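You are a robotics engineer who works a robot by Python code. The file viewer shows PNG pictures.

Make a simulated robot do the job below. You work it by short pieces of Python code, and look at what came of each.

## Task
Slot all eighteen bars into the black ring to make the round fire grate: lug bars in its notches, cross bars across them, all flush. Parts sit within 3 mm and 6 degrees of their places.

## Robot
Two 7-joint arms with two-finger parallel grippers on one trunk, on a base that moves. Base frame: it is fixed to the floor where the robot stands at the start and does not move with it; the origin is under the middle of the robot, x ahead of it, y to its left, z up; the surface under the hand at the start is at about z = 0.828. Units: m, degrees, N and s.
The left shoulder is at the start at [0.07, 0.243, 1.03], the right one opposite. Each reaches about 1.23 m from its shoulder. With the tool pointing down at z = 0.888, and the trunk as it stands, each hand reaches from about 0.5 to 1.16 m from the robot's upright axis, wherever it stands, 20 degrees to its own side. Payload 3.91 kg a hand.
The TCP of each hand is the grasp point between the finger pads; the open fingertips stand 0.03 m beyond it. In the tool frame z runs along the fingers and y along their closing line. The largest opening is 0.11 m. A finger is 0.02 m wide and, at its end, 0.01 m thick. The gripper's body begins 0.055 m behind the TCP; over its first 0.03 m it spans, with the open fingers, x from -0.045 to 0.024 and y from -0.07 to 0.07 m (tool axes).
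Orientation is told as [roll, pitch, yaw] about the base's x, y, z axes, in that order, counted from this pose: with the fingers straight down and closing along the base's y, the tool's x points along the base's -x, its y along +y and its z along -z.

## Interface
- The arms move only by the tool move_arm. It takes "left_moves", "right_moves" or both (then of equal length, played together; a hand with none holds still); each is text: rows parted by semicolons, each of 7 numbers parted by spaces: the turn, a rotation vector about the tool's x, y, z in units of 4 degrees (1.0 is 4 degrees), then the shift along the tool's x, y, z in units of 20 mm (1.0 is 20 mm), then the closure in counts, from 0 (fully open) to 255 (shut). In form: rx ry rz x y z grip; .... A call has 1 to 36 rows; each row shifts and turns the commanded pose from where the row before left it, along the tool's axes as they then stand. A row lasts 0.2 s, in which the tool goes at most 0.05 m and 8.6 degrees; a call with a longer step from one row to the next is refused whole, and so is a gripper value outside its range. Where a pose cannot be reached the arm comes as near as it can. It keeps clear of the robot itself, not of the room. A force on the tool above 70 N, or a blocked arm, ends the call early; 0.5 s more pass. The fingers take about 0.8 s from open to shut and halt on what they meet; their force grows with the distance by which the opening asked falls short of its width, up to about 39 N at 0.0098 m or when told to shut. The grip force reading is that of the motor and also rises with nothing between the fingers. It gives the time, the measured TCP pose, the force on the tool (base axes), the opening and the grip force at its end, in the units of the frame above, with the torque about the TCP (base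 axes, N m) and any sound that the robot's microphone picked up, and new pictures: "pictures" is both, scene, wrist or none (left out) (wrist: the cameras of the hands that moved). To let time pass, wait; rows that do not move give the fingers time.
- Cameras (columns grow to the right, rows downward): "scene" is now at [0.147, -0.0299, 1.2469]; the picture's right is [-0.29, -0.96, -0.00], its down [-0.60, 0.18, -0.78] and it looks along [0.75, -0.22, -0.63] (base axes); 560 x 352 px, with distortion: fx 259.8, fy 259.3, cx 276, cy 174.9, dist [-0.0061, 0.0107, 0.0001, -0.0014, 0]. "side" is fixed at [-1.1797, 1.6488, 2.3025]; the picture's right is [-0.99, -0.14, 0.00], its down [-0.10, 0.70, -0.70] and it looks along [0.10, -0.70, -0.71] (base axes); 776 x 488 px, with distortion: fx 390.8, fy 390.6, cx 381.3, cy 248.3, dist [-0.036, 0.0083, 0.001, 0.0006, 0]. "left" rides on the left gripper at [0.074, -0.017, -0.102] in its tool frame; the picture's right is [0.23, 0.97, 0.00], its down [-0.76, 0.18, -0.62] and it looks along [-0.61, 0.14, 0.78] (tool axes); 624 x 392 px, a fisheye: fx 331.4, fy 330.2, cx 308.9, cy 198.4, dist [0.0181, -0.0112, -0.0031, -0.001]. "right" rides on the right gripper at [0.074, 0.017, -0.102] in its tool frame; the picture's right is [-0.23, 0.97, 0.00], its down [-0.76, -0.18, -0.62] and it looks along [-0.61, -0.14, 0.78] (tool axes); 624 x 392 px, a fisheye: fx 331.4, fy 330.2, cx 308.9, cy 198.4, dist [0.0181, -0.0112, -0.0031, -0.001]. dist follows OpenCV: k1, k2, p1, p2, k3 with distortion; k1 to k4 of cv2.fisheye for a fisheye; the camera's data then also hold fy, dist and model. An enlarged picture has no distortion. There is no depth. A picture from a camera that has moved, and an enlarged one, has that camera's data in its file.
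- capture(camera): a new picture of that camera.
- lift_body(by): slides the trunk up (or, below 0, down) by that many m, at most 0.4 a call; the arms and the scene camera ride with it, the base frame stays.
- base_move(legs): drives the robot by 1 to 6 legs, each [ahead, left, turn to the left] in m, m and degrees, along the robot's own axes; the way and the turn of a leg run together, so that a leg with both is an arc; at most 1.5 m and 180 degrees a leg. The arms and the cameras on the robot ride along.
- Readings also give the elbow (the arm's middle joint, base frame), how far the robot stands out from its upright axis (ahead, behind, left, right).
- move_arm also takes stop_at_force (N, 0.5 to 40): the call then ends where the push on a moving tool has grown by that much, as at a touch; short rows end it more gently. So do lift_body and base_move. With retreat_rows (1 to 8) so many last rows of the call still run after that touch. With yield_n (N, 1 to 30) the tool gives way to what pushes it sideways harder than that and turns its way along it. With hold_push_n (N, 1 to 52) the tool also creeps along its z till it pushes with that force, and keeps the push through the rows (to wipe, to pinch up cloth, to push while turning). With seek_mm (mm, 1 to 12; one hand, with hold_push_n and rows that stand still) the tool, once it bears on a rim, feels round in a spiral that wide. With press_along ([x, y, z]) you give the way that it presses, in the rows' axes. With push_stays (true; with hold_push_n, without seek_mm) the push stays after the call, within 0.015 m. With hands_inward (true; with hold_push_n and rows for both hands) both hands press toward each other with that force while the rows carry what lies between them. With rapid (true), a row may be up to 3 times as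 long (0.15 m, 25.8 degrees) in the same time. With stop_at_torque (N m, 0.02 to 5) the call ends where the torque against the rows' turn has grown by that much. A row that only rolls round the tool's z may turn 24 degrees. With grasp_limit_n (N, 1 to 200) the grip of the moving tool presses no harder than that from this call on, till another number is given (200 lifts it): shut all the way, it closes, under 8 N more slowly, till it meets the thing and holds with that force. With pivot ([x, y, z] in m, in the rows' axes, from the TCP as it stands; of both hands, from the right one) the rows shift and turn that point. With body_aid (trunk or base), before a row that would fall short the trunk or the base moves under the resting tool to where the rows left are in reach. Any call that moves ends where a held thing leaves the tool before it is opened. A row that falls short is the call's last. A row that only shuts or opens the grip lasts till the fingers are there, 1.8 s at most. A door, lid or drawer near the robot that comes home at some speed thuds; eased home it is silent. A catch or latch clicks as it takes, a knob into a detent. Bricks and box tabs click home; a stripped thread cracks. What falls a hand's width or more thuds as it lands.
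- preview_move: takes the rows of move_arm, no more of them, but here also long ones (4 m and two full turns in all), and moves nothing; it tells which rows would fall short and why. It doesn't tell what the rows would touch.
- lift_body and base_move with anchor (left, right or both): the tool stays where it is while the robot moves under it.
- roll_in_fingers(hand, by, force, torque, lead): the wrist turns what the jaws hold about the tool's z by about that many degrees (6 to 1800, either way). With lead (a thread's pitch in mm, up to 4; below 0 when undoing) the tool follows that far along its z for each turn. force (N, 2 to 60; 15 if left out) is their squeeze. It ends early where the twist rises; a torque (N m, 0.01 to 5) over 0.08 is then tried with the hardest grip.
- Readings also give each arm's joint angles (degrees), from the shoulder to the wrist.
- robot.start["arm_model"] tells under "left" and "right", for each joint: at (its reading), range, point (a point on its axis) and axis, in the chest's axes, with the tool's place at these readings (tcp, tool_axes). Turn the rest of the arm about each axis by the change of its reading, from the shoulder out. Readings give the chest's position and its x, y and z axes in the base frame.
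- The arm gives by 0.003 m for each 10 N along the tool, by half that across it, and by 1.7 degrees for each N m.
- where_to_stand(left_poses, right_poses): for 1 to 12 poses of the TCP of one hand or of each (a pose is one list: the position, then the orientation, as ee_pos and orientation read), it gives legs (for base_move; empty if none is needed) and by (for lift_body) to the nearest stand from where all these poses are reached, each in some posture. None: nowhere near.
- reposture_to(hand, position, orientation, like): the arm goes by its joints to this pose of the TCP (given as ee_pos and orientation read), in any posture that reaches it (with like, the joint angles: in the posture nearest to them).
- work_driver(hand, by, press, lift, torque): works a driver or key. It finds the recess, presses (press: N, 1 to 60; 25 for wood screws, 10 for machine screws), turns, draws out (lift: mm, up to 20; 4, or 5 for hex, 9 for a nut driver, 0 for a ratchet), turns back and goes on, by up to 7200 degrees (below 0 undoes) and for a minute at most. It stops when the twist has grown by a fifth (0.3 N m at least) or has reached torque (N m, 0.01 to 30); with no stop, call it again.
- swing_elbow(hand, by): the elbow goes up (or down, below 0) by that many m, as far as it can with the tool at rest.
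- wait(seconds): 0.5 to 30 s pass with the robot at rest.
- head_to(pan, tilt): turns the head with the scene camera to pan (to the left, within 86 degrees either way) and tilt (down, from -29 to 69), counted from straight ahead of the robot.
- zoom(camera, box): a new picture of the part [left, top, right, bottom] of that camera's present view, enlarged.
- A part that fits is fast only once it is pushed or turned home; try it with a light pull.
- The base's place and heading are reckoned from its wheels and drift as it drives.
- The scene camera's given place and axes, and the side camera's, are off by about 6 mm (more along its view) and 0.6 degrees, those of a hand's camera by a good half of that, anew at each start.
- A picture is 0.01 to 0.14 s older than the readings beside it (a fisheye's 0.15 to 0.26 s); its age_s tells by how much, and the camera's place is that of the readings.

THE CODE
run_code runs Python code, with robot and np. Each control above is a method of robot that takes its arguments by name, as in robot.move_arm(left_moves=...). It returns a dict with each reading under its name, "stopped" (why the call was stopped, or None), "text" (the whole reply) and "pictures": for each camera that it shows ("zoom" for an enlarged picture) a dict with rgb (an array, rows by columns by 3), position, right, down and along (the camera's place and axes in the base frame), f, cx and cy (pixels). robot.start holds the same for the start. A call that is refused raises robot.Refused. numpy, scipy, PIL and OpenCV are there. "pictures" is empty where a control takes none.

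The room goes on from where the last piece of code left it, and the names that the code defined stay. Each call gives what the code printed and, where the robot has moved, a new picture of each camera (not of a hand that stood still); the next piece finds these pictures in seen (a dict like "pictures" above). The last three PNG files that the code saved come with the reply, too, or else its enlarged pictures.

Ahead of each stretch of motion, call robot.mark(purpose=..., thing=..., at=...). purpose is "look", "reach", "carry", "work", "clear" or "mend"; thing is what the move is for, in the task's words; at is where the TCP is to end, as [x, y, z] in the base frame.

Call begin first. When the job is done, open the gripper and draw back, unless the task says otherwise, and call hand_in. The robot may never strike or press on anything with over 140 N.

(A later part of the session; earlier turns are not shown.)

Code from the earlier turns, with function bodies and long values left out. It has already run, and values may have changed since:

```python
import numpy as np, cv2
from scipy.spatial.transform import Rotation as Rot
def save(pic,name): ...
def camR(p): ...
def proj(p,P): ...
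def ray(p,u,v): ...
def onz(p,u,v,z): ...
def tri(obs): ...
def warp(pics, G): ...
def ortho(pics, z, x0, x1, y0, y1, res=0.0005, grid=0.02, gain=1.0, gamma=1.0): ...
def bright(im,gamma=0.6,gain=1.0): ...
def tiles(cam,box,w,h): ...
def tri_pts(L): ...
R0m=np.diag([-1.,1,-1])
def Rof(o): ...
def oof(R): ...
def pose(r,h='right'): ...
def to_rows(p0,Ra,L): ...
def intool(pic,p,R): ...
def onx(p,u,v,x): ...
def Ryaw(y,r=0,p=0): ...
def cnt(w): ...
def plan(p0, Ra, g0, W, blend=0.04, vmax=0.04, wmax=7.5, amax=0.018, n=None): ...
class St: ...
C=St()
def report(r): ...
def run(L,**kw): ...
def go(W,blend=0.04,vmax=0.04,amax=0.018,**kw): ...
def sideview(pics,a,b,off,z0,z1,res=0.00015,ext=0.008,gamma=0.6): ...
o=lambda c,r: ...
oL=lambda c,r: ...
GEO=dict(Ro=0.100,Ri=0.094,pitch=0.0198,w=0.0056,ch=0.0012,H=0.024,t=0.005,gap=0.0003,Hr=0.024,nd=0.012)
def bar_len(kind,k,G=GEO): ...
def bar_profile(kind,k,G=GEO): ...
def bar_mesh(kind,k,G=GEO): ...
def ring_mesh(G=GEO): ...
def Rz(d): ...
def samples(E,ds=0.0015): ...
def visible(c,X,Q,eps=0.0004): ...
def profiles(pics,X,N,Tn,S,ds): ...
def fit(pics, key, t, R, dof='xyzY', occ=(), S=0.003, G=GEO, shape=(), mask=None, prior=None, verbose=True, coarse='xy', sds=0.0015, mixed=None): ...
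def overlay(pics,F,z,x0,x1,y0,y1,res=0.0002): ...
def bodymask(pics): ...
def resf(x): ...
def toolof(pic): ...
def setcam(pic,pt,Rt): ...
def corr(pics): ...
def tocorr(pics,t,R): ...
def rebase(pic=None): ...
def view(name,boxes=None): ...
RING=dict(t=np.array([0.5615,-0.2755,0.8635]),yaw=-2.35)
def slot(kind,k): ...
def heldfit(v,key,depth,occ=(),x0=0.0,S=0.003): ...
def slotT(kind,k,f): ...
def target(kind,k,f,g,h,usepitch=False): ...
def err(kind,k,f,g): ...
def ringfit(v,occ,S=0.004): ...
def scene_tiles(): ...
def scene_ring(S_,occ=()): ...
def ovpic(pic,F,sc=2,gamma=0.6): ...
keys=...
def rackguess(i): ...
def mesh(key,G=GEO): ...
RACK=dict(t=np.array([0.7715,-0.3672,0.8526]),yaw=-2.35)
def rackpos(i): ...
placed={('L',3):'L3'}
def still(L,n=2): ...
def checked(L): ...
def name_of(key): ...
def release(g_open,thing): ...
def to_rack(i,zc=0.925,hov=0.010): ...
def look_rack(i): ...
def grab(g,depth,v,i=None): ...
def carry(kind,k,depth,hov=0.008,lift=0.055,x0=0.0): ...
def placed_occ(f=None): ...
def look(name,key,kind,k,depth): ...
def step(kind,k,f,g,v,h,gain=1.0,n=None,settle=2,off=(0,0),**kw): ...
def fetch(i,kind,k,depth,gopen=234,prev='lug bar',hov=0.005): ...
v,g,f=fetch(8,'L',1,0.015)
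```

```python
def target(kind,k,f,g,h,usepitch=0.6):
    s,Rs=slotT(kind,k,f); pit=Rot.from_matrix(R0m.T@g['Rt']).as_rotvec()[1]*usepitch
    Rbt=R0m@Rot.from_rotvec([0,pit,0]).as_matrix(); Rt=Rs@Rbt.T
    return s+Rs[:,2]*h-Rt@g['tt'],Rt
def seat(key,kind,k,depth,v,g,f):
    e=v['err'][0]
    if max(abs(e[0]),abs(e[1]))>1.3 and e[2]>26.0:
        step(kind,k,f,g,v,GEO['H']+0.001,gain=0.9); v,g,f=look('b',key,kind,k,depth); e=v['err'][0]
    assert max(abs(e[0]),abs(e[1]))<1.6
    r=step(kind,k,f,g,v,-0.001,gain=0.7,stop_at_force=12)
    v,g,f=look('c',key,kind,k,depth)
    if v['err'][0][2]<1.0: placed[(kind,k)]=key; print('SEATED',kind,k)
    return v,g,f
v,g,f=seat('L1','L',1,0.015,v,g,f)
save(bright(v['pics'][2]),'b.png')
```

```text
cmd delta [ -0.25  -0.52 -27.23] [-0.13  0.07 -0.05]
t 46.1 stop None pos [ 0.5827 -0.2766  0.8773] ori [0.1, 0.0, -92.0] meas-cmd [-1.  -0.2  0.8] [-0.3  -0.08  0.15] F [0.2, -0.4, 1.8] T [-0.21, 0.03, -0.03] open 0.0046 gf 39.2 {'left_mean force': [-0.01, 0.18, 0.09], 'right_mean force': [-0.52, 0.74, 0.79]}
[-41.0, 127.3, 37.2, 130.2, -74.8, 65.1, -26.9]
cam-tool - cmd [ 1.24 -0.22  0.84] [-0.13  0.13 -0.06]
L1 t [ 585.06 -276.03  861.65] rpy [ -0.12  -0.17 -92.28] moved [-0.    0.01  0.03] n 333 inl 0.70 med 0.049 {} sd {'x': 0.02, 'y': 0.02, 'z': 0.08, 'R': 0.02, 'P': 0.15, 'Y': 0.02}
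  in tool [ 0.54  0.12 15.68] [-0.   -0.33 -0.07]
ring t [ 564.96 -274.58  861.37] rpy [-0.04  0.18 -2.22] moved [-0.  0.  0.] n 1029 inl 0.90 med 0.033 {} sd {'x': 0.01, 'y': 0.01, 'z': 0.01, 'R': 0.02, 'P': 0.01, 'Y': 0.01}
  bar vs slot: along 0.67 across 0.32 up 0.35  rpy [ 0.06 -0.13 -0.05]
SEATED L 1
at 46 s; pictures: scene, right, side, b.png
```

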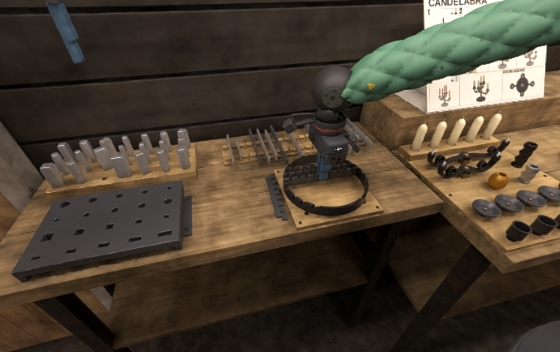

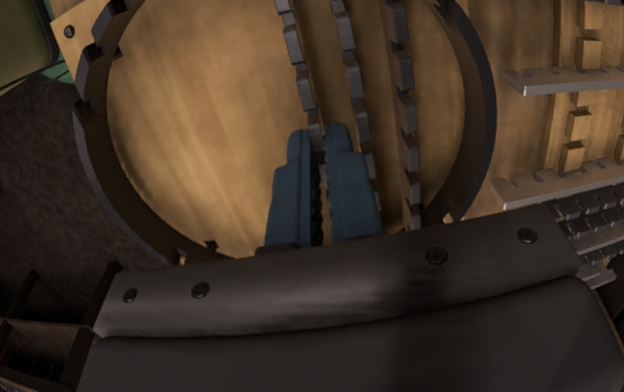

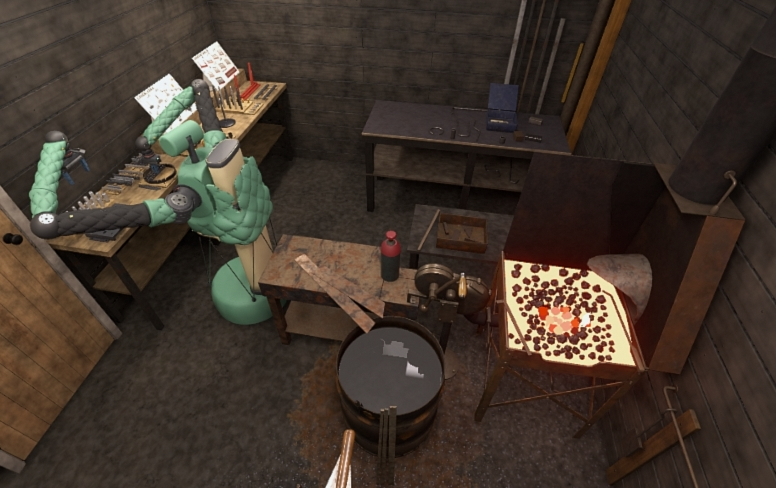

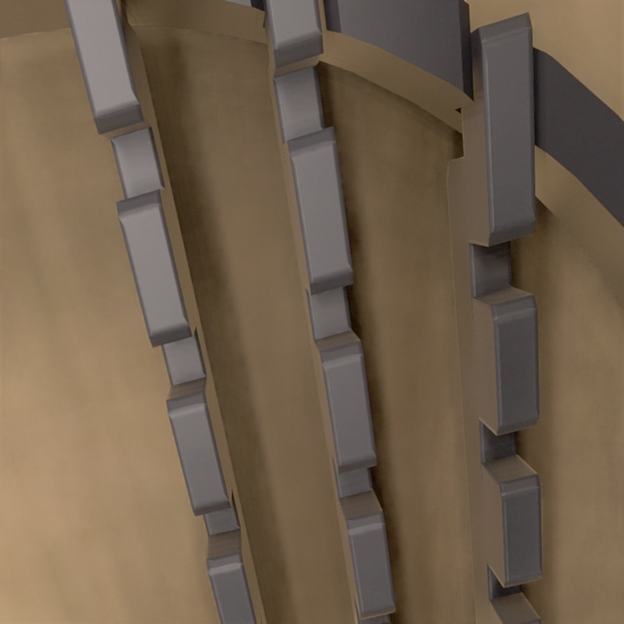

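```python
v,g,f=fetch(7,'L',0,0.015,hov=0.006)
v,g,f=seat('L0','L',0,0.015,v,g,f)
save(bright(v['pics'][2]),'b.png')
```

```text
t 46.9 stop None pos [ 0.5825 -0.2773  0.8771] ori [0.0, 0.0, -92.0] meas-cmd [-2.5 -0.7 -0.2] [-0.16 -0.12  0.21] F [1.0, 0.5, 0.4] T [0.02, 0.0, 0.0] open 0.0092 gf 0.1 {'left_mean force': [0.18, -0.1, -0.23], 'right_mean force': [-0.14, -0.01, 0.78]}
t 50.8 stop None pos [ 0.7736 -0.2255  0.8939] ori [0.2, -0.3, -2.4] meas-cmd [-3.7 -0.5  1.3] [ 0.19 -0.31 -0.05] F [-0.8, 0.6, 0.2] T [0.01, -0.01, 0.01] open 0.0135 gf 0.1 {'left_mean force': [0.25, -0.07, -0.2], 'right_mean force': [0.03, 0.4, -0.03]}
19 [-58.4, 138.1, 54.0, 104.5, -70.7, 71.4, -125.4]
cam-tool - cmd [-1.06 -0.53  1.64] [-0.01 -0.19  0.  ]
L0 t [ 778.87 -224.56  852.98] rpy [ 0.    0.   -2.29] moved [ 0.02 -0.   -0.02] n 465 inl 0.70 med 0.067 {} sd {'x': 0.02, 'y': 0.01, 'z': 0.06, 'Y': 0.01}
  vs rack model [1.54 0.44 0.38]  bar - tool [  2.6    0.97 -41.26]
t 52.4 stop None pos [ 0.7784 -0.2225  0.8681] ori [0.1, -0.2, -2.4] meas-cmd [-0.5  2.1  0.1] [ 0.09 -0.2  -0.11] F [0.1, 0.0, -1.1] T [0.0, 0.01, 0.03] open 0.0051 gf 39.4 {}
t 56.5 stop None pos [ 0.561  -0.2759  0.9074] ori [0.2, 0.1, -92.1] meas-cmd [-3.3 -1.   1.2] [ 0.09 -0.2   0.22] F [0.2, 0.0, -2.6] T [-0.03, -0.01, 0.03] open 0.0051 gf 39.2 {'left_mean force': [-0.11, 0.06, -0.45], 'right_mean force': [-0.02, 0.14, -1.35]}
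19 [-37.8, 125.6, 38.3, 132.5, -72.8, 67.8, -26.3]
cam-tool - cmd [-0.54  0.78  0.53] [ 0.35 -0.1   0.28]
L0 t [ 563.91 -273.45  890.67] rpy [ 8.000e-02  2.000e-01 -9.197e+01] moved [ 0. -0.  0.] n 307 inl 0.69 med 0.040 {} sd {'x': 0.02, 'y': 0.02, 'z': 0.08, 'R': 0.02, 'P': 0.16, 'Y': 0.02}
  in tool [ 0.57  0.1  16.05] [-0.01 -0.16  0.06]
ring t [ 564.59 -273.82  862.06] rpy [ 0.08  0.14 -2.16] moved [ 0. -0. -0.] n 1314 inl 0.88 med 0.044 {} sd {'x': 0.01, 'y': 0.01, 'z': 0.01, 'R': 0.01, 'P': 0.01, 'Y': 0.01}
  bar vs slot: along -0.39 across -0.77 up 28.61  rpy [0.22 0.11 0.19]
cmd delta [  0.52  -0.23 -29.61] [-0.12  0.17 -0.09]
t 58.7 stop None pos [ 0.5625 -0.2755  0.8777] ori [0.1, -0.2, -92.3] meas-cmd [-1.8 -1.2  0.6] [-0.44 -0.16 -0.18] F [-0.7, -0.3, 3.5] T [-0.2, -0.03, -0.09] open 0.0051 gf 39.0 {'left_mean force': [0.12, -0.18, 0.08], 'right_mean force': [-0.23, -0.31, 3.03]}
[-40.0, 126.4, 36.8, 132.7, -75.5, 65.4, -25.0]
cam-tool - cmd [-0.13 -0.82  0.51] [-0.3   0.04 -0.18]
L0 t [ 564.27 -274.61  861.48] rpy [-9.000e-02 -1.700e-01 -9.228e+01] moved [0.01 0.01 0.04] n 332 inl 0.70 med 0.048 {} sd {'x': 0.02, 'y': 0.02, 'z': 0.08, 'R': 0.02, 'P': 0.15, 'Y': 0.02}
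  in tool [ 0.58  0.12 16.13] [ 0.   -0.1   0.03]
ring t [ 564.35 -274.52  861.34] rpy [-0.06  0.2  -2.17] moved [ 0. -0.  0.] n 1044 inl 0.90 med 0.033 {} sd {'x': 0.01, 'y': 0.01, 'z': 0.01, 'R': 0.02, 'P': 0.01, 'Y': 0.01}
  bar vs slot: along 0.09 across -0.08 up 0.14  rpy [ 0.1  -0.11 -0.11]
SEATED L 0
at 59 s; pictures: scene, right, side, b.png
```

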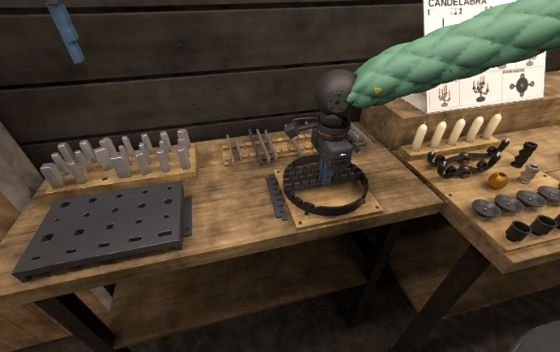

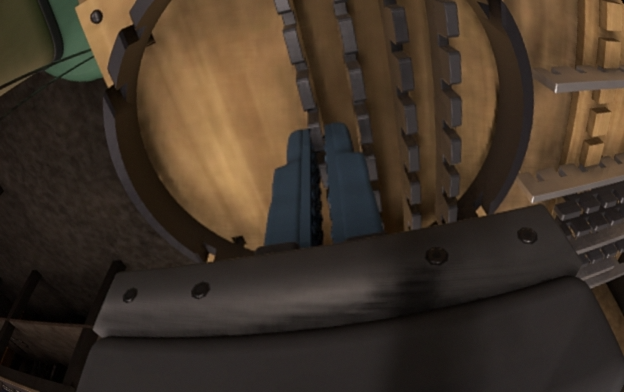

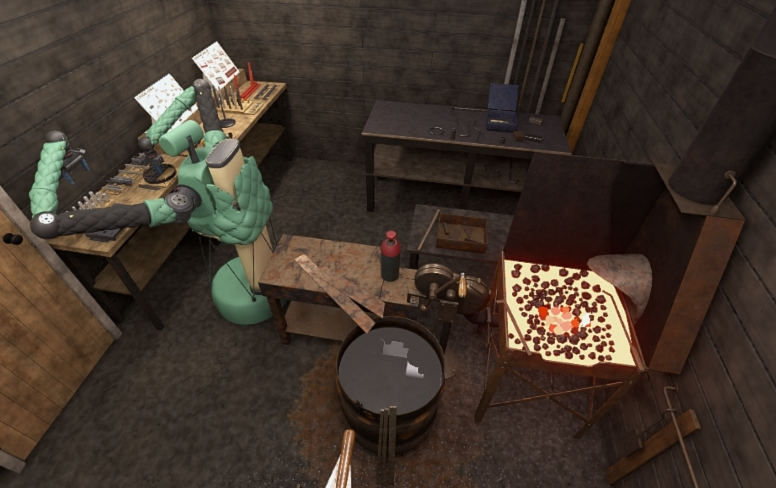

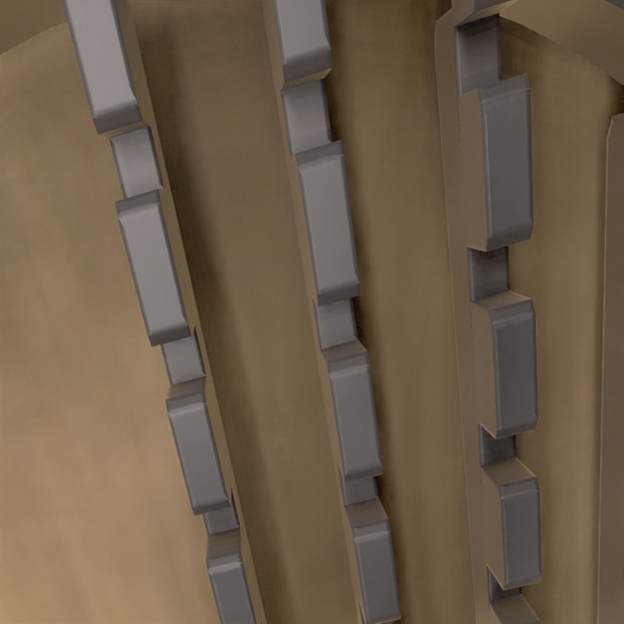

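```python
RING['yaw']=-2.2; RING['t']=np.array([0.5644,-0.2746,0.8616]); RACK['t']=RACK['t']+[0.0008,0.0006,0]
v,g,f=fetch(16,'L',-1,0.015,hov=0.006)
v,g,f=seat('L1','L',-1,0.015,v,g,f)
save(bright(v['pics'][2]),'b.png')
```

```text
t 59.8 stop None pos [ 0.5628 -0.2769  0.8782] ori [0.0, -0.2, -92.3] meas-cmd [-1.4 -1.7  0.6] [-0.14 -0.09  0.01] F [0.0, 0.4, -0.4] T [0.01, 0.0, 0.02] open 0.0095 gf 0.1 {'left_mean force': [0.11, 0.26, -0.06], 'right_mean force': [-0.73, -0.04, -0.02]}
t 64.1 stop None pos [ 0.7662 -0.4389  0.8945] ori [0.0, 0.0, -2.2] meas-cmd [-3.2 -1.2  1.9] [-0.   -0.    0.15] F [0.6, -0.1, 0.6] T [-0.04, 0.01, -0.01] open 0.0136 gf 0.1 {'left_mean force': [0.06, 0.04, 0.09], 'right_mean force': [0.07, -0.34, -0.06]}
19 [-51.5, 123.2, 44.7, 101.4, -72.6, 75.0, -143.5]
cam-tool - cmd [-0.68 -1.93  1.06] [-0.32  0.2   0.05]
L1 t [ 770.48 -440.88  852.11] rpy [ 0.    0.   -2.39] moved [ 0.05 -0.01 -0.06] n 555 inl 0.71 med 0.070 {} sd {'x': 0.02, 'y': 0.01, 'z': 0.05, 'Y': 0.01}
  vs rack model [ 1.09 -3.18 -0.49]  bar - tool [  1.77  -1.25 -41.56]
t 65.8 stop None pos [ 0.7702 -0.4389  0.8673] ori [0.3, -0.5, -2.2] meas-cmd [-0.3  2.   0.2] [ 0.28 -0.51  0.19] F [-0.5, 1.1, 0.4] T [0.0, 0.06, 0.01] open 0.0048 gf 39.3 {}
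t 69.7 stop None pos [ 0.5402 -0.2733  0.9058] ori [-0.1, -0.2, -92.1] meas-cmd [-4.4  0.5 -0.4] [-0.2   0.11  0.1 ] F [0.8, -0.2, -1.1] T [-0.01, -0.02, 0.0] open 0.0048 gf 39.0 {'left_mean force': [-0.49, 0.39, 0.09], 'right_mean force': [-0.17, -0.22, -1.91]}
19 [-32.1, 129.0, 31.7, 134.9, -70.7, 63.3, -26.4]
cam-tool - cmd [-2.48  0.7  -1.05] [-0.2   0.25 -0.01]
L1 t [ 542.19 -272.1   889.98] rpy [-2.600e-01  2.000e-02 -9.218e+01] moved [ 0. -0.  0.] n 307 inl 0.71 med 0.039 {} sd {'x': 0.02, 'y': 0.02, 'z': 0.08, 'R': 0.02, 'P': 0.15, 'Y': 0.02}
  in tool [ 1.09  0.1  15.16] [-0.02  0.23  0.04]
ring t [ 563.76 -274.95  861.66] rpy [-0.07  0.11 -2.38] moved [-0. -0. -0.] n 1181 inl 0.87 med 0.043 {} sd {'x': 0.01, 'y': 0.01, 'z': 0.01, 'R': 0.02, 'P': 0.01, 'Y': 0.01}
  bar vs slot: along -1.92 across -1.89 up 28.28  rpy [-0.15  0.09  0.21]
cmd delta [ 1.59 -1.8  -3.69] [-0.   -0.12 -0.15]
t 70.6 stop None pos [ 0.5436 -0.2751  0.9028] ori [-0.1, -0.2, -92.0] meas-cmd [-0.1 -0.2  1.4] [ 0.   -0.02  0.36] F [-0.4, -0.5, -0.8] T [0.04, -0.02, 0.05] open 0.0048 gf 39.1 {'left_mean force': [-0.37, -0.07, -0.12], 'right_mean force': [0.33, -0.31, -1.74]}
[-32.3, 128.9, 31.4, 134.7, -71.0, 63.2, -26.6]
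cam-tool - cmd [ 0.29 -1.29  0.57] [0.1  0.11 0.28]
L1 t [ 544.08 -275.15  886.87] rpy [-2.500e-01  3.000e-02 -9.205e+01] moved [-0.    0.    0.01] n 306 inl 0.70 med 0.040 {} sd {'x': 0.02, 'y': 0.02, 'z': 0.08, 'R': 0.02, 'P': 0.15, 'Y': 0.02}
  in tool [ 1.1   0.1  15.15] [-0.01  0.15  0.03]
ring t [ 563.33 -275.89  861.29] rpy [ 0.    0.13 -2.32] moved [ 0.  0. -0.] n 1183 inl 0.87 med 0.043 {} sd {'x': 0.01, 'y': 0.01, 'z': 0.01, 'R': 0.01, 'P': 0.01, 'Y': 0.01}
  bar vs slot: along 0.04 across 0.50 up 25.54  rpy [-0.12  0.03  0.27]
cmd delta [ -0.42   0.04 -26.53] [ 0.02 -0.07 -0.17]
t 72.6 stop None pos [ 0.5422 -0.2753  0.8773] ori [0.2, -0.3, -92.4] meas-cmd [-1.4  0.9  1.8] [-0.22 -0.35 -0.15] F [-0.5, 0.6, 4.8] T [-0.25, 0.0, 0.08] open 0.0048 gf 38.5 {'left_mean force': [0.06, 0.05, -0.08], 'right_mean force': [0.62, -0.49, 2.2]}
[-34.4, 129.5, 30.2, 135.1, -74.0, 60.7, -24.8]
cam-tool - cmd [0.7  1.24 1.35] [-0.09 -0.15 -0.16]
L1 t [ 544.45 -273.88  861.61] rpy [ 0.00e+00 -1.00e-02 -9.23e+01] moved [-0.    0.    0.02] n 341 inl 0.68 med 0.045 {} sd {'x': 0.02, 'y': 0.02, 'z': 0.08, 'R': 0.02, 'P': 0.15, 'Y': 0.02}
  in tool [ 1.12  0.12 15.22] [0.01 0.17 0.11]
ring t [ 564.39 -274.47  861.45] rpy [ 0.    0.08 -2.31] moved [ 0. -0.  0.] n 1010 inl 0.91 med 0.036 {} sd {'x': 0.01, 'y': 0.01, 'z': 0.01, 'R': 0.02, 'P': 0.01, 'Y': 0.01}
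  bar vs slot: along 0.21 across -0.12 up 0.14  rpy [ 0.08 -0.02  0.01]
SEATED L -1
at 73 s; pictures: scene, right, side, b.png
```

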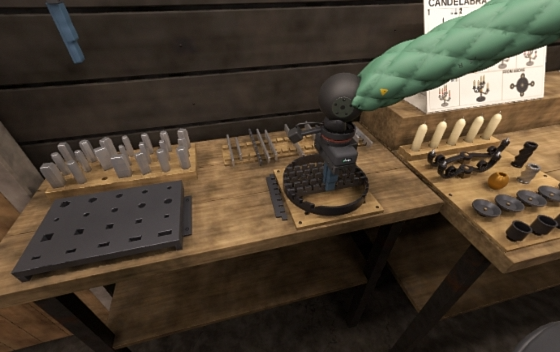

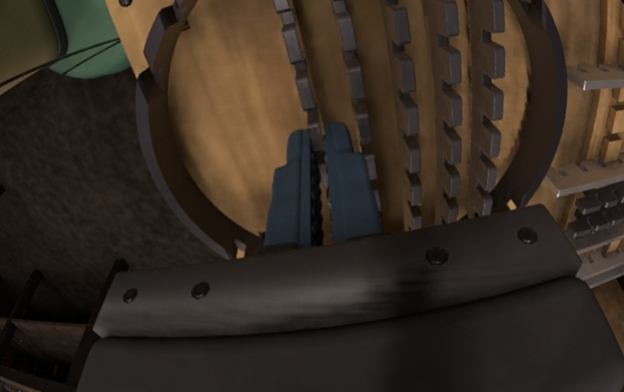

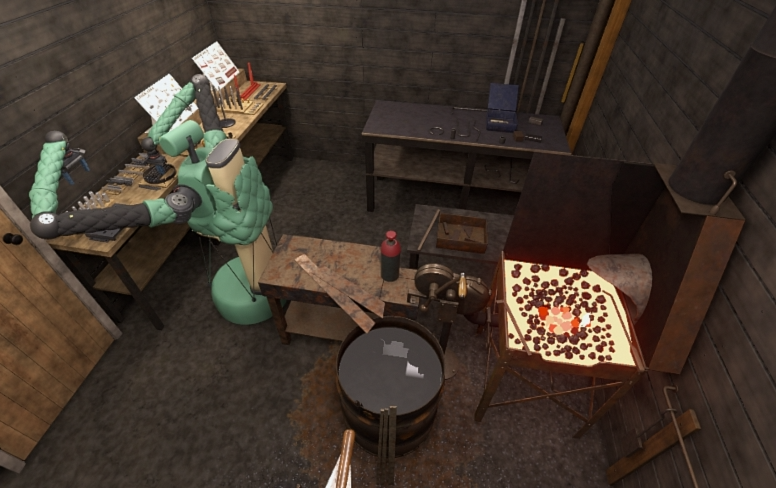

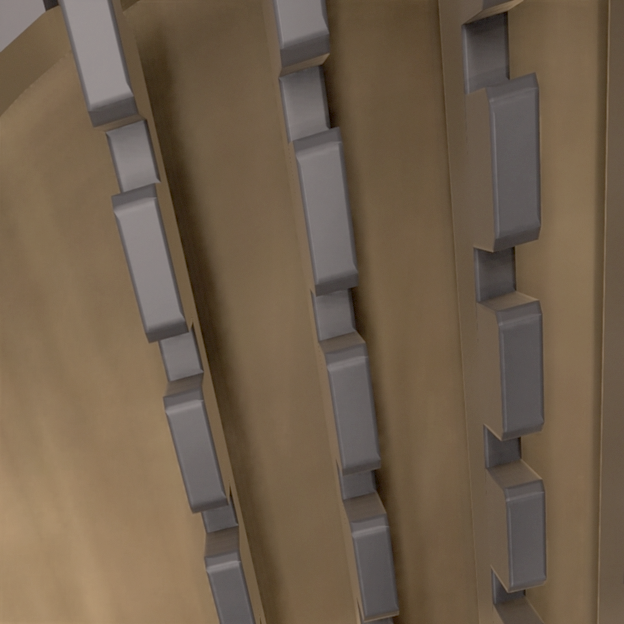

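```python
RING['yaw']=-2.28
def rackpos(i): return np.array([0.7725,-0.3682,0.8525])+Rz(RACK['yaw'])@np.array([0,-(i-13)*0.02390,0])
print([(i,(rackpos(i)*1000).round(1)) for i in (3,7,8,16)])
v,g,f=fetch(4,'L',-2,0.015,hov=0.006)
v,g,f=seat('L2','L',-2,0.015,v,g,f)
save(bright(v['pics'][2]),'b.png')
```

```text
[(3, array([ 782.3, -129.4,  852.5])), (7, array([ 778.4, -224.9,  852.5])), (8, array([ 777.4, -248.8,  852.5])), (16, array([ 769.6, -439.8,  852.5]))]
t 74.0 stop None pos [ 0.5425 -0.2752  0.8771] ori [-0.1, -0.4, -92.4] meas-cmd [-1.8 -0.3  0.3] [-0.21  0.11  0.01] F [-0.2, 0.2, 0.2] T [0.0, 0.01, -0.02] open 0.0094 gf 0.0 {'left_mean force': [0.42, -0.02, 0.24], 'right_mean force': [-0.93, 0.15, -0.14]}
t 78.5 stop None pos [ 0.7792 -0.1526  0.8954] ori [-0.1, -0.1, -2.4] meas-cmd [-2.1  0.7  2.9] [-0.1  -0.1  -0.05] F [-0.9, 0.2, -0.4] T [-0.03, 0.0, 0.01] open 0.0138 gf 0.0 {'left_mean force': [0.17, -0.44, 0.0], 'right_mean force': [-0.04, 0.07, 0.11]}
19 [-57.6, 145.9, 52.7, 103.0, -67.1, 68.2, -121.8]
cam-tool - cmd [-0.56 -0.09  1.95] [-0.24  0.03 -0.09]
L2 t [ 781.58 -154.36  852.56] rpy [ 0.    0.   -2.34] moved [ 0.21 -0.04 -0.31] n 536 inl 0.76 med 0.067 {} sd {'x': 0.02, 'y': 0.01, 'z': 0.05, 'Y': 0.01}
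  vs rack model [ 0.26 -1.08  0.06]  bar - tool [  0.82  -0.99 -41.9 ]
t 80.2 stop None pos [ 0.7799 -0.1527  0.8674] ori [0.4, -0.1, -2.3] meas-cmd [-1.7  1.7 -0.2] [ 0.4  -0.12  0.04] F [-1.2, 3.4, 0.0] T [0.08, 0.05, 0.03] open 0.0048 gf 38.6 {}
t 84.8 stop None pos [ 0.5225 -0.2737  0.9057] ori [0.0, 0.0, -92.2] meas-cmd [-2.3 -0.7 -0.5] [-0.    0.    0.08] F [-0.6, -0.8, -1.6] T [0.06, 0.0, -0.02] open 0.0048 gf 38.5 {'left_mean force': [0.01, 0.06, 0.25], 'right_mean force': [0.1, 0.0, -1.3]}
19 [-30.7, 127.7, 30.8, 137.2, -71.6, 63.2, -25.0]
cam-tool - cmd [-1.26 -1.14 -2.02] [ 0.18 -0.    0.04]
L2 t [ 523.67 -273.77  889.48] rpy [ -0.     0.2  -92.21] moved [-0. -0.  0.] n 303 inl 0.68 med 0.044 {} sd {'x': 0.02, 'y': 0.02, 'z': 0.07, 'R': 0.02, 'P': 0.14, 'Y': 0.03}
  in tool [ 0.35  0.13 14.69] [0.   0.02 0.03]
ring t [ 563.84 -274.    862.42] rpy [-0.02  0.13 -2.37] moved [-0. -0. -0.] n 1103 inl 0.88 med 0.042 {} sd {'x': 0.01, 'y': 0.01, 'z': 0.01, 'R': 0.01, 'P': 0.02, 'Y': 0.01}
  bar vs slot: along 1.43 across -0.56 up 26.97  rpy [0.13 0.21 0.16]
cmd delta [ 0.58  1.32 -2.39] [-0.18  0.12 -0.12]
t 85.7 stop None pos [ 0.522  -0.2731  0.9023] ori [0.0, 0.0, -92.2] meas-cmd [-2.1 -0.3  0.5] [ 0.   -0.12  0.15] F [1.0, 0.0, -2.1] T [-0.01, -0.03, 0.03] open 0.0048 gf 39.6 {'left_mean force': [0.07, 0.61, -0.09], 'right_mean force': [-0.17, -0.56, -1.1]}
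[-31.1, 128.0, 30.8, 137.2, -71.9, 62.8, -24.8]
cam-tool - cmd [ 0.59  0.07 -0.1 ] [ 0.17 -0.12  0.1 ]
L2 t [ 524.85 -272.37  887.03] rpy [ -0.     0.12 -92.22] moved [-0. -0. -0.] n 302 inl 0.65 med 0.042 {} sd {'x': 0.02, 'y': 0.02, 'z': 0.07, 'R': 0.02, 'P': 0.13, 'Y': 0.03}
  in tool [ 0.36  0.13 14.65] [ 0.   -0.05  0.03]
ring t [ 563.93 -275.13  862.42] rpy [-0.02  0.12 -2.39] moved [ 0. -0.  0.] n 1067 inl 0.87 med 0.039 {} sd {'x': 0.01, 'y': 0.01, 'z': 0.01, 'R': 0.02, 'P': 0.02, 'Y': 0.01}
  bar vs slot: along -1.11 across 0.42 up 24.53  rpy [0.12 0.13 0.17]
cmd delta [ -0.35  -0.74 -25.53] [-0.11  0.08 -0.1 ]
t 87.7 stop None pos [ 0.5228 -0.2744  0.8777] ori [0.0, 0.0, -92.2] meas-cmd [-1.6 -0.9  1.5] [-0.06 -0.08  0.15] F [-0.3, -1.0, 1.3] T [-0.32, 0.04, -0.08] open 0.0048 gf 38.6 {'left_mean force': [0.09, 0.22, 0.03], 'right_mean force': [0.39, 0.11, 1.47]}
[-33.6, 128.3, 30.0, 137.6, -74.9, 60.9, -23.3]
cam-tool - cmd [ 0.23 -0.03  0.16] [ 0.08 -0.08  0.17]
L2 t [ 524.72 -273.14  861.62] rpy [ 1.000e-02  0.000e+00 -9.224e+01] moved [-0.   -0.02 -0.18] n 319 inl 0.68 med 0.051 {} sd {'x': 0.02, 'y': 0.02, 'z': 0.07, 'R': 0.02, 'P': 0.14, 'Y': 0.03}
  in tool [ 0.37  0.13 14.69] [ 0.02 -0.14 -0.05]
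ring t [ 563.98 -275.08  861.43] rpy [ 0.01  0.14 -2.29] moved [-0.  0.  0.] n 931 inl 0.89 med 0.037 {} sd {'x': 0.02, 'y': 0.01, 'z': 0.01, 'R': 0.02, 'P': 0.02, 'Y': 0.01}
  bar vs slot: along -0.38 across 0.35 up 0.10  rpy [ 0.15 -0.01  0.05]
SEATED L -2
at 88 s; pictures: scene, right, side, b.png
```

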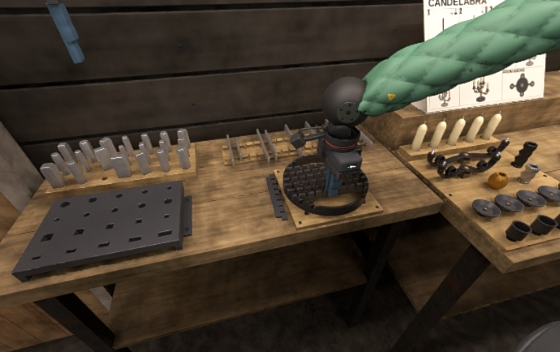

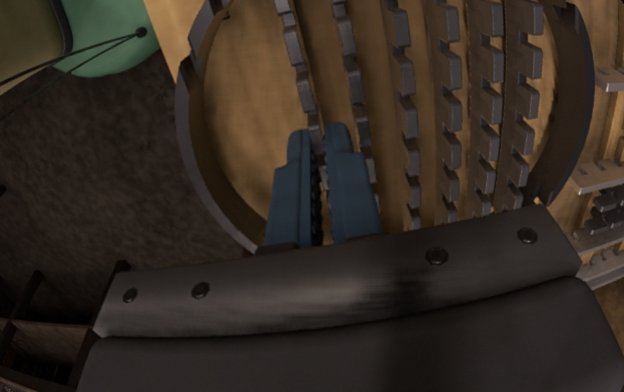

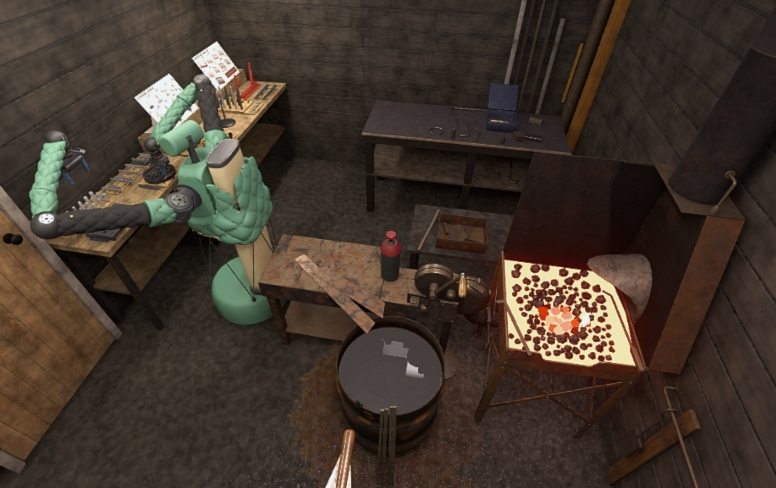

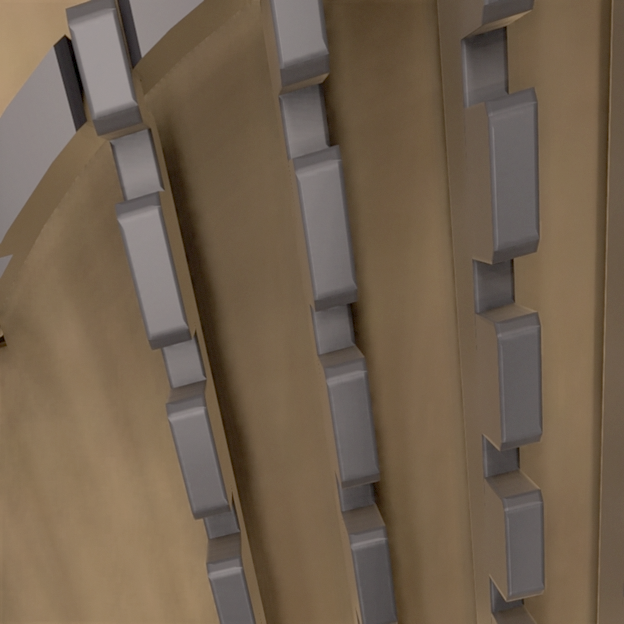

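```python
v,g,f=fetch(13,'L',4,0.0095,hov=0.006)
save(overlay(v['cp'],[f,g],0.862,0.44,0.70,-0.40,-0.15,res=0.0003),'a.png')
```

```text
t 88.5 stop None pos [ 0.523  -0.2746  0.876 ] ori [-0.1, 0.0, -92.2] meas-cmd [-1.6 -1.1 -0.3] [-0.14  0.1  -0.02] F [-0.6, -0.2, 0.6] T [0.02, 0.01, -0.03] open 0.0095 gf 0.0 {'left_mean force': [0.12, 0.07, 0.19], 'right_mean force': [-0.9, 0.48, 1.31]}
t 92.5 stop None pos [ 0.7716 -0.368   0.8955] ori [-0.2, -0.3, -2.7] meas-cmd [-0.9  0.2  3. ] [-0.21 -0.29 -0.35] F [0.8, -0.5, 0.8] T [0.04, 0.02, 0.02] open 0.0127 gf 0.0 {'left_mean force': [0.05, -0.02, 0.44], 'right_mean force': [0.3, -0.3, -0.04]}
19 [-51.5, 129.2, 44.0, 103.3, -70.4, 71.4, -137.4]
cam-tool - cmd [ 0.28 -1.67  2.2 ] [-0.31 -0.15 -0.62]
L4 t [ 773.36 -367.71  852.6 ] rpy [ 0.    0.   -2.52] moved [-0.01  0.    0.02] n 304 inl 0.76 med 0.055 {} sd {'x': 0.04, 'y': 0.01, 'z': 0.09, 'Y': 0.02}
  vs rack model [0.86 0.49 0.1 ]  bar - tool [  0.58   2.16 -42.1 ]
t 94.2 stop None pos [ 0.773  -0.3671  0.8737] ori [-0.1, -0.2, -2.3] meas-cmd [-0.4  0.6  0.6] [-0.11 -0.2   0.22] F [-0.2, 0.8, 0.1] T [-0.01, -0.02, 0.02] open 0.0045 gf 38.9 {}
t 98.1 stop None pos [ 0.6417 -0.2775  0.9123] ori [0.1, 0.2, -91.9] meas-cmd [-1.9  0.3  0.6] [ 0.2  -0.11  0.38] F [-0.5, 0.2, 0.5] T [-0.03, -0.01, 0.01] open 0.0045 gf 38.8 {'left_mean force': [-0.27, 0.23, 0.0], 'right_mean force': [-0.12, 0.28, -0.72]}
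19 [-36.9, 134.7, 32.7, 122.3, -65.7, 61.5, -35.5]
cam-tool - cmd [-0.7   0.47 -1.03] [ 0.39 -0.11  0.36]
L4 t [ 643.09 -276.19  890.5 ] rpy [ 8.000e-02  2.000e-01 -9.187e+01] moved [0.01 0.03 0.06] n 205 inl 0.56 med 0.130 {} sd {'x': 0.02, 'y': 0.05, 'z': 0.13, 'R': 0.02, 'P': 0.21, 'Y': 0.04}
  in tool [ 0.96  0.1  20.16] [-0.02 -0.2   0.06]
ring t [ 564.32 -274.55  862.19] rpy [ 0.15  0.01 -2.38] moved [-0.  0. -0.] n 698 inl 0.81 med 0.056 {} sd {'x': 0.01, 'y': 0.01, 'z': 0.03, 'R': 0.02, 'P': 0.02, 'Y': 0.01}
  bar vs slot: along -1.71 across -0.52 up 28.32  rpy [0.09 0.05 0.51]
at 98 s; pictures: scene, right, side, a.png
```

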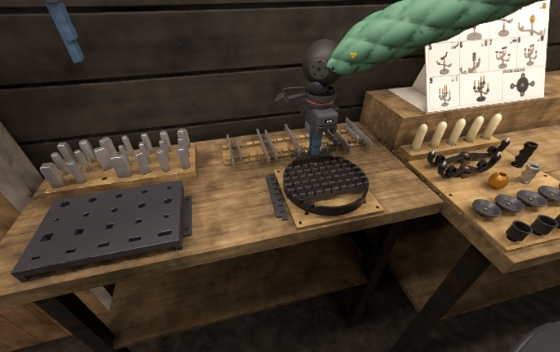

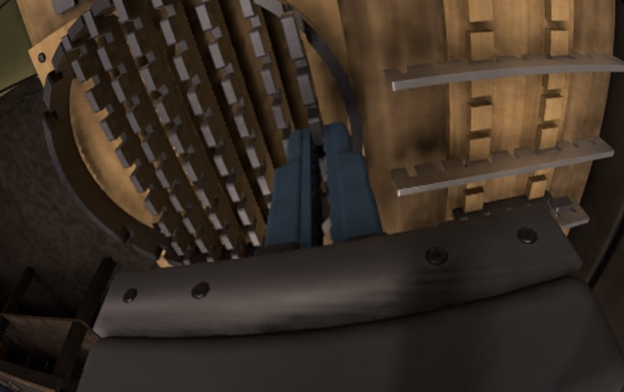

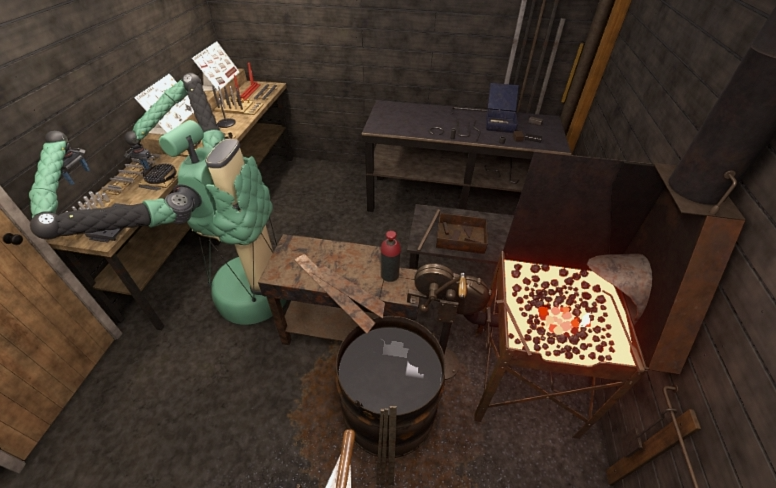

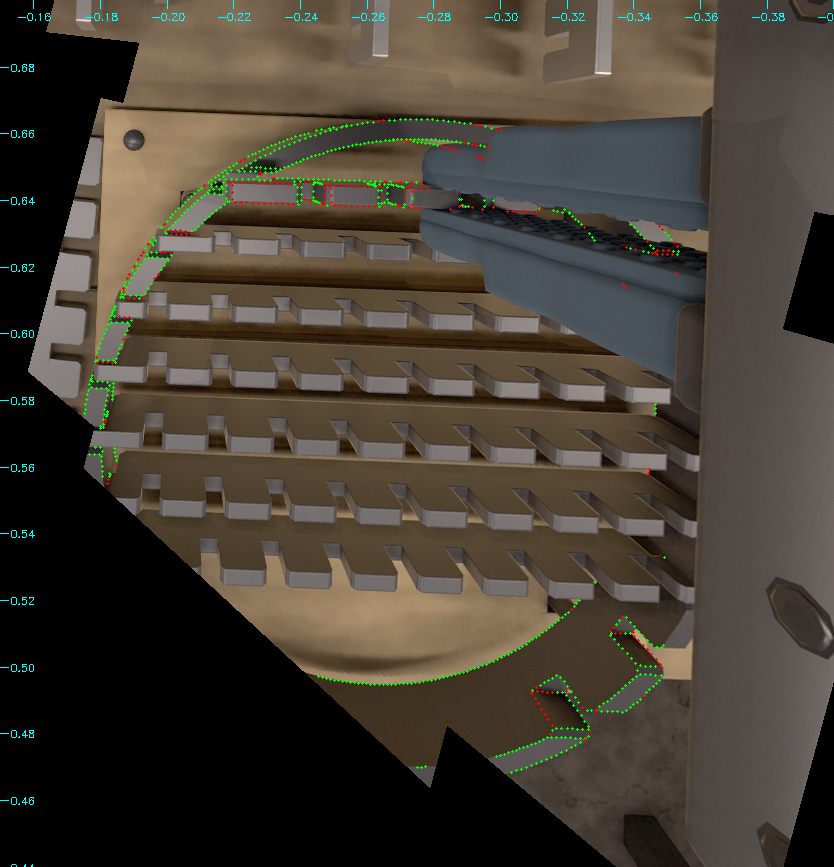

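```python
save(ovpic(v['cp'][0],[g,f]),'a.png')
```

```text
at 98 s; pictures: a.png
```

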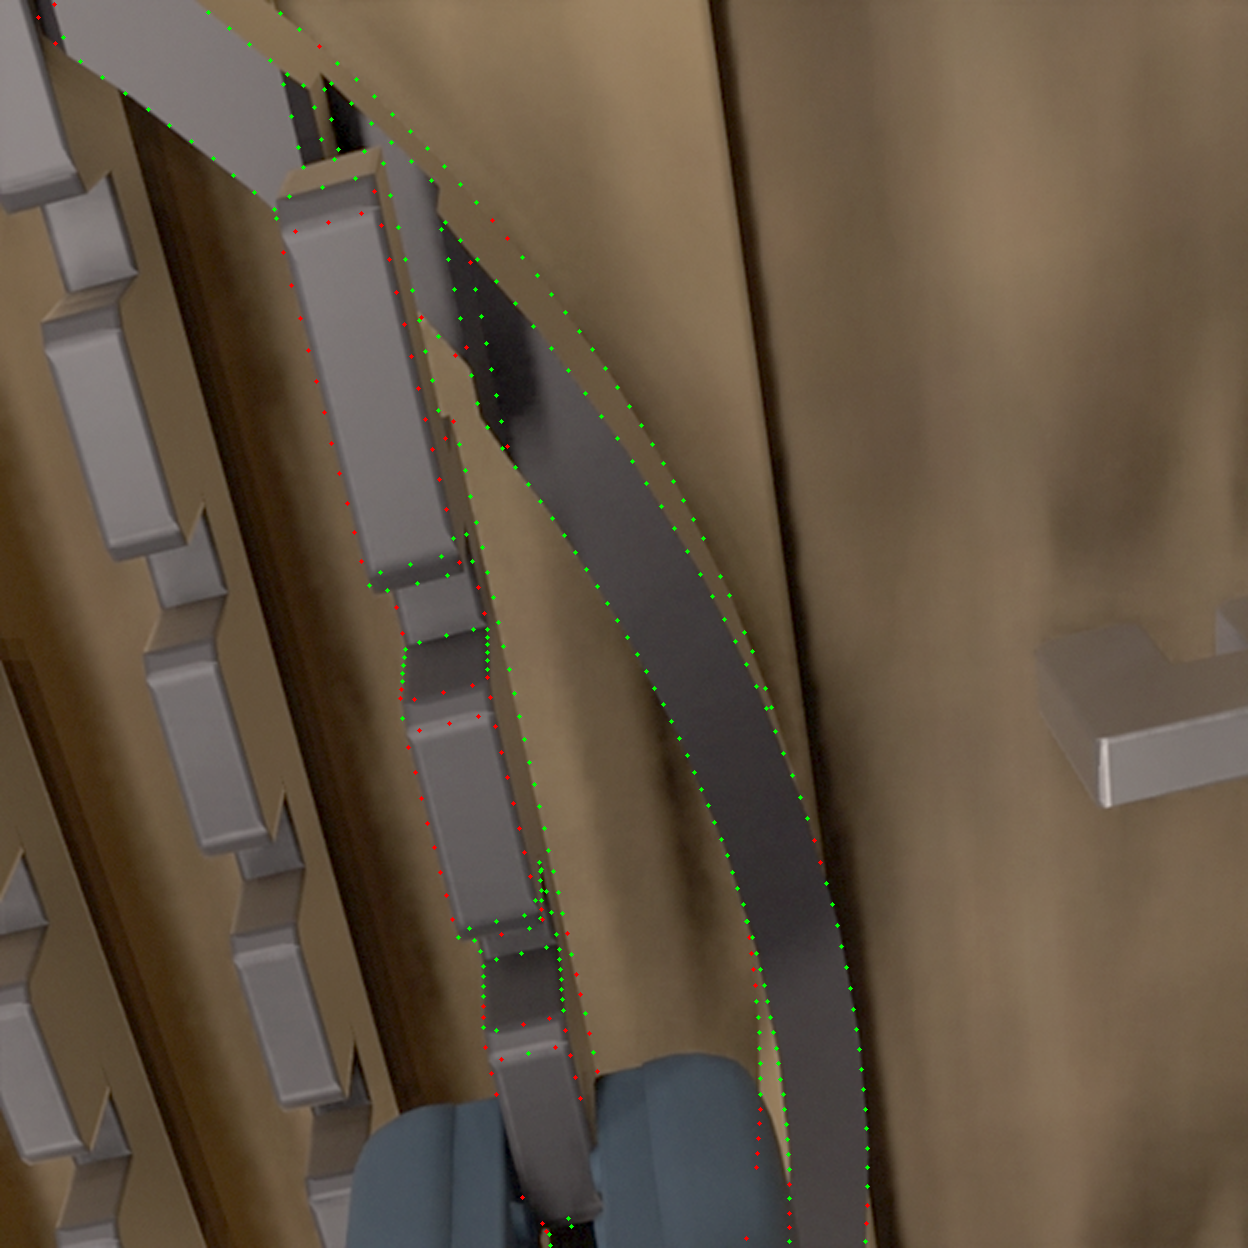

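```python
def seat(key,kind,k,depth,v,g,f,off=(0,0),thr=1.3):
    e=v['err'][0]-np.r_[off,0]*1000
    if max(abs(e[0]),abs(e[1]))>thr and e[2]>25.5:
        step(kind,k,f,g,v,GEO['H']+0.001,gain=0.8,off=off); v,g,f=look('b',key,kind,k,depth); e=v['err'][0]-np.r_[off,0]*1000
    assert max(abs(e[0]),abs(e[1]))<1.6
    r=step(kind,k,f,g,v,-0.001,gain=0.7,off=off,stop_at_force=12)
    v,g,f=look('c',key,kind,k,depth)
    if v['err'][0][2]<1.0: placed[(kind,k)]=key; print('SEATED',kind,k)
    return v,g,f
v,g,f=seat('L4','L',4,0.0095,v,g,f,off=(0,-0.0003))
save(bright(v['pics'][0]),'b.png')
```

```text
cmd delta [ 0.14 -1.33 -3.73] [-0.1   0.09 -0.36]
t 99.0 stop None pos [ 0.6419 -0.2798  0.9083] ori [0.2, 0.2, -92.2] meas-cmd [-1.2 -1.2  1.4] [-0.1  -0.18  0.09] F [-0.4, -0.2, -1.3] T [0.01, 0.0, 0.02] open 0.0045 gf 38.7 {'left_mean force': [0.09, -0.35, 0.3], 'right_mean force': [0.2, -0.25, -0.53]}
[-36.9, 134.6, 32.3, 122.3, -66.0, 61.3, -35.1]
cam-tool - cmd [ 0.61 -0.33  0.73] [ 0.05  0.   -0.02]
L4 t [ 643.82 -277.9   887.38] rpy [-1.000e-02 -1.000e-01 -9.225e+01] moved [0.   0.02 0.06] n 208 inl 0.57 med 0.131 {} sd {'x': 0.02, 'y': 0.05, 'z': 0.13, 'R': 0.02, 'P': 0.23, 'Y': 0.05}
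  in tool [ 0.93  0.1  20.28] [-0.02 -0.44  0.05]
ring t [ 565.62 -274.24  861.92] rpy [ 0.07  0.12 -2.34] moved [-0.  0.  0.] n 674 inl 0.81 med 0.053 {} sd {'x': 0.01, 'y': 0.01, 'z': 0.03, 'R': 0.03, 'P': 0.02, 'Y': 0.01}
  bar vs slot: along 0.43 across -1.06 up 25.62  rpy [ 0.11 -0.17  0.09]
cmd delta [  0.54   0.31 -26.62] [-0.    0.09 -0.02]
t 101.0 stop None pos [ 0.6418 -0.2791  0.8832] ori [0.2, 0.1, -92.2] meas-cmd [-2.4 -0.5  2.2] [-0.25 -0.27  0.13] F [1.3, -0.1, 3.8] T [-0.05, -0.06, 0.01] open 0.0045 gf 38.8 {'left_mean force': [0.06, -0.13, -0.36], 'right_mean force': [1.43, -0.82, 3.15]}
[-38.8, 135.2, 31.4, 122.6, -67.9, 59.0, -34.1]
cam-tool - cmd [0.46 0.29 1.15] [-0.12 -0.19 -0.04]
L4 t [ 644.93 -277.33  861.79] rpy [  0.11   0.12 -92.32] moved [-0.01 -0.03 -0.17] n 216 inl 0.64 med 0.061 {} sd {'x': 0.02, 'y': 0.05, 'z': 0.13, 'R': 0.02, 'P': 0.21, 'Y': 0.05}
  in tool [ 0.95  0.17 20.39] [-0.01 -0.11  0.05]
ring t [ 566.11 -273.56  861.5 ] rpy [ 0.12  0.05 -2.36] moved [0. 0. 0.] n 427 inl 0.81 med 0.042 {} sd {'x': 0.01, 'y': 0.01, 'z': 0.04, 'R': 0.04, 'P': 0.03, 'Y': 0.02}
  bar vs slot: along 0.53 across -0.38 up 0.36  rpy [ 0.16 -0.    0.04]
SEATED L 4
at 101 s; pictures: scene, right, side, b.png
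```

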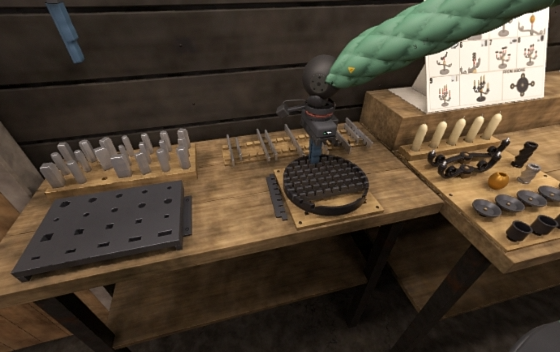

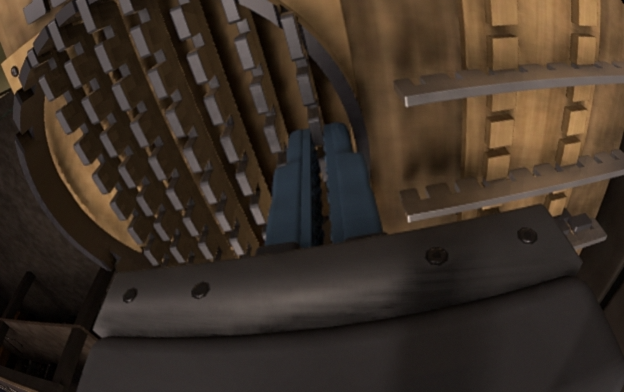

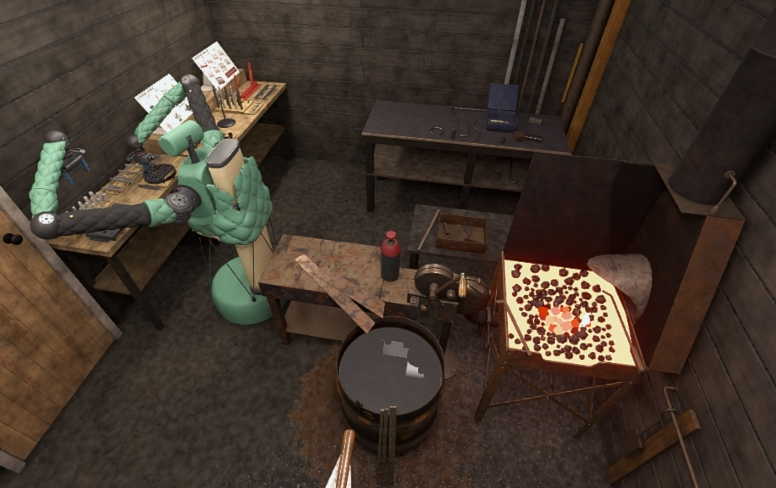

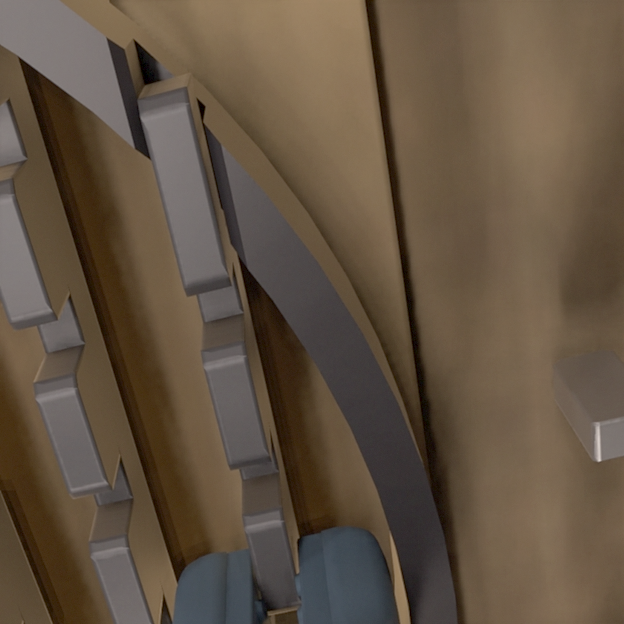

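```python
v,g,f=fetch(14,'L',-4,0.0095,gopen=236,hov=0.006)
save(overlay(v['cp'],[f,g],0.862,0.44,0.70,-0.40,-0.15,res=0.0003),'a.png')
```

```text
t 102.2 stop None pos [ 0.6427 -0.2792  0.8823] ori [-0.2, 0.1, -92.3] meas-cmd [-2.  -0.9  0.1] [-0.11  0.32  0.07] F [0.6, -0.4, -0.1] T [0.01, 0.03, 0.01] open 0.0086 gf 0.1 {'left_mean force': [-0.03, -0.15, -0.18], 'right_mean force': [-0.3, 0.03, 0.3]}
t 106.0 stop None pos [ 0.7685 -0.3936  0.8921] ori [-0.1, 0.0, -2.6] meas-cmd [-3.  -1.5 -0.4] [-0.1   0.   -0.25] F [0.1, 0.5, -0.1] T [0.02, 0.03, -0.01] open 0.0127 gf 0.0 {'left_mean force': [-0.25, 0.29, 0.04], 'right_mean force': [0.19, -0.04, -0.14]}
18 [-50.3, 127.9, 42.1, 102.8, -70.0, 71.4, -140.1]
cam-tool - cmd [ 1.24 -0.32 -1.3 ] [-0.23  0.06 -0.21]
L4 t [ 773.39 -391.12  851.8 ] rpy [ 0.    0.   -2.45] moved [-0.01  0.    0.02] n 339 inl 0.74 med 0.049 {} sd {'x': 0.04, 'y': 0.01, 'z': 0.07, 'Y': 0.02}
  vs rack model [ 1.87  0.96 -0.7 ]  bar - tool [  0.63   1.27 -39.4 ]
t 108.4 stop None pos [ 0.7702 -0.3939  0.873 ] ori [0.1, 0.1, -2.0] meas-cmd [-3.2 -2.8  0.7] [0.1  0.1  0.45] F [0.0, 1.0, 0.3] T [-0.01, 0.0, 0.0] open 0.0042 gf 38.9 {}
t 113.0 stop None pos [ 0.4843 -0.27    0.9111] ori [0.1, 0.2, -92.5] meas-cmd [-0.9  1.4 -0.6] [ 0.2  -0.11 -0.22] F [0.6, 0.1, -0.8] T [-0.01, 0.01, 0.04] open 0.0042 gf 39.0 {'left_mean force': [-0.2, -0.01, 0.12], 'right_mean force': [0.17, 0.08, -1.26]}
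19 [-27.9, 125.6, 30.7, 141.7, -71.7, 64.4, -22.0]
cam-tool - cmd [ 0.11  0.52 -0.13] [ 0.26 -0.05 -0.22]
L4 t [ 485.5  -271.12  892.25] rpy [ 5.000e-02  3.400e-01 -9.256e+01] moved [-0.02  0.02  0.06] n 207 inl 0.72 med 0.066 {} sd {'x': 0.02, 'y': 0.05, 'z': 0.13, 'R': 0.02, 'P': 0.22, 'Y': 0.05}
  in tool [-0.27  0.2  19.3 ] [ 0.    0.08 -0.06]
ring t [ 563.36 -275.57  861.85] rpy [-0.04  0.07 -2.39] moved [-0. -0. -0.] n 819 inl 0.86 med 0.042 {} sd {'x': 0.01, 'y': 0.01, 'z': 0.02, 'R': 0.02, 'P': 0.02, 'Y': 0.01}
  bar vs slot: along -1.19 across 1.27 up 30.30  rpy [ 0.12  0.38 -0.17]
at 113 s; pictures: scene, right, side, a.png
```

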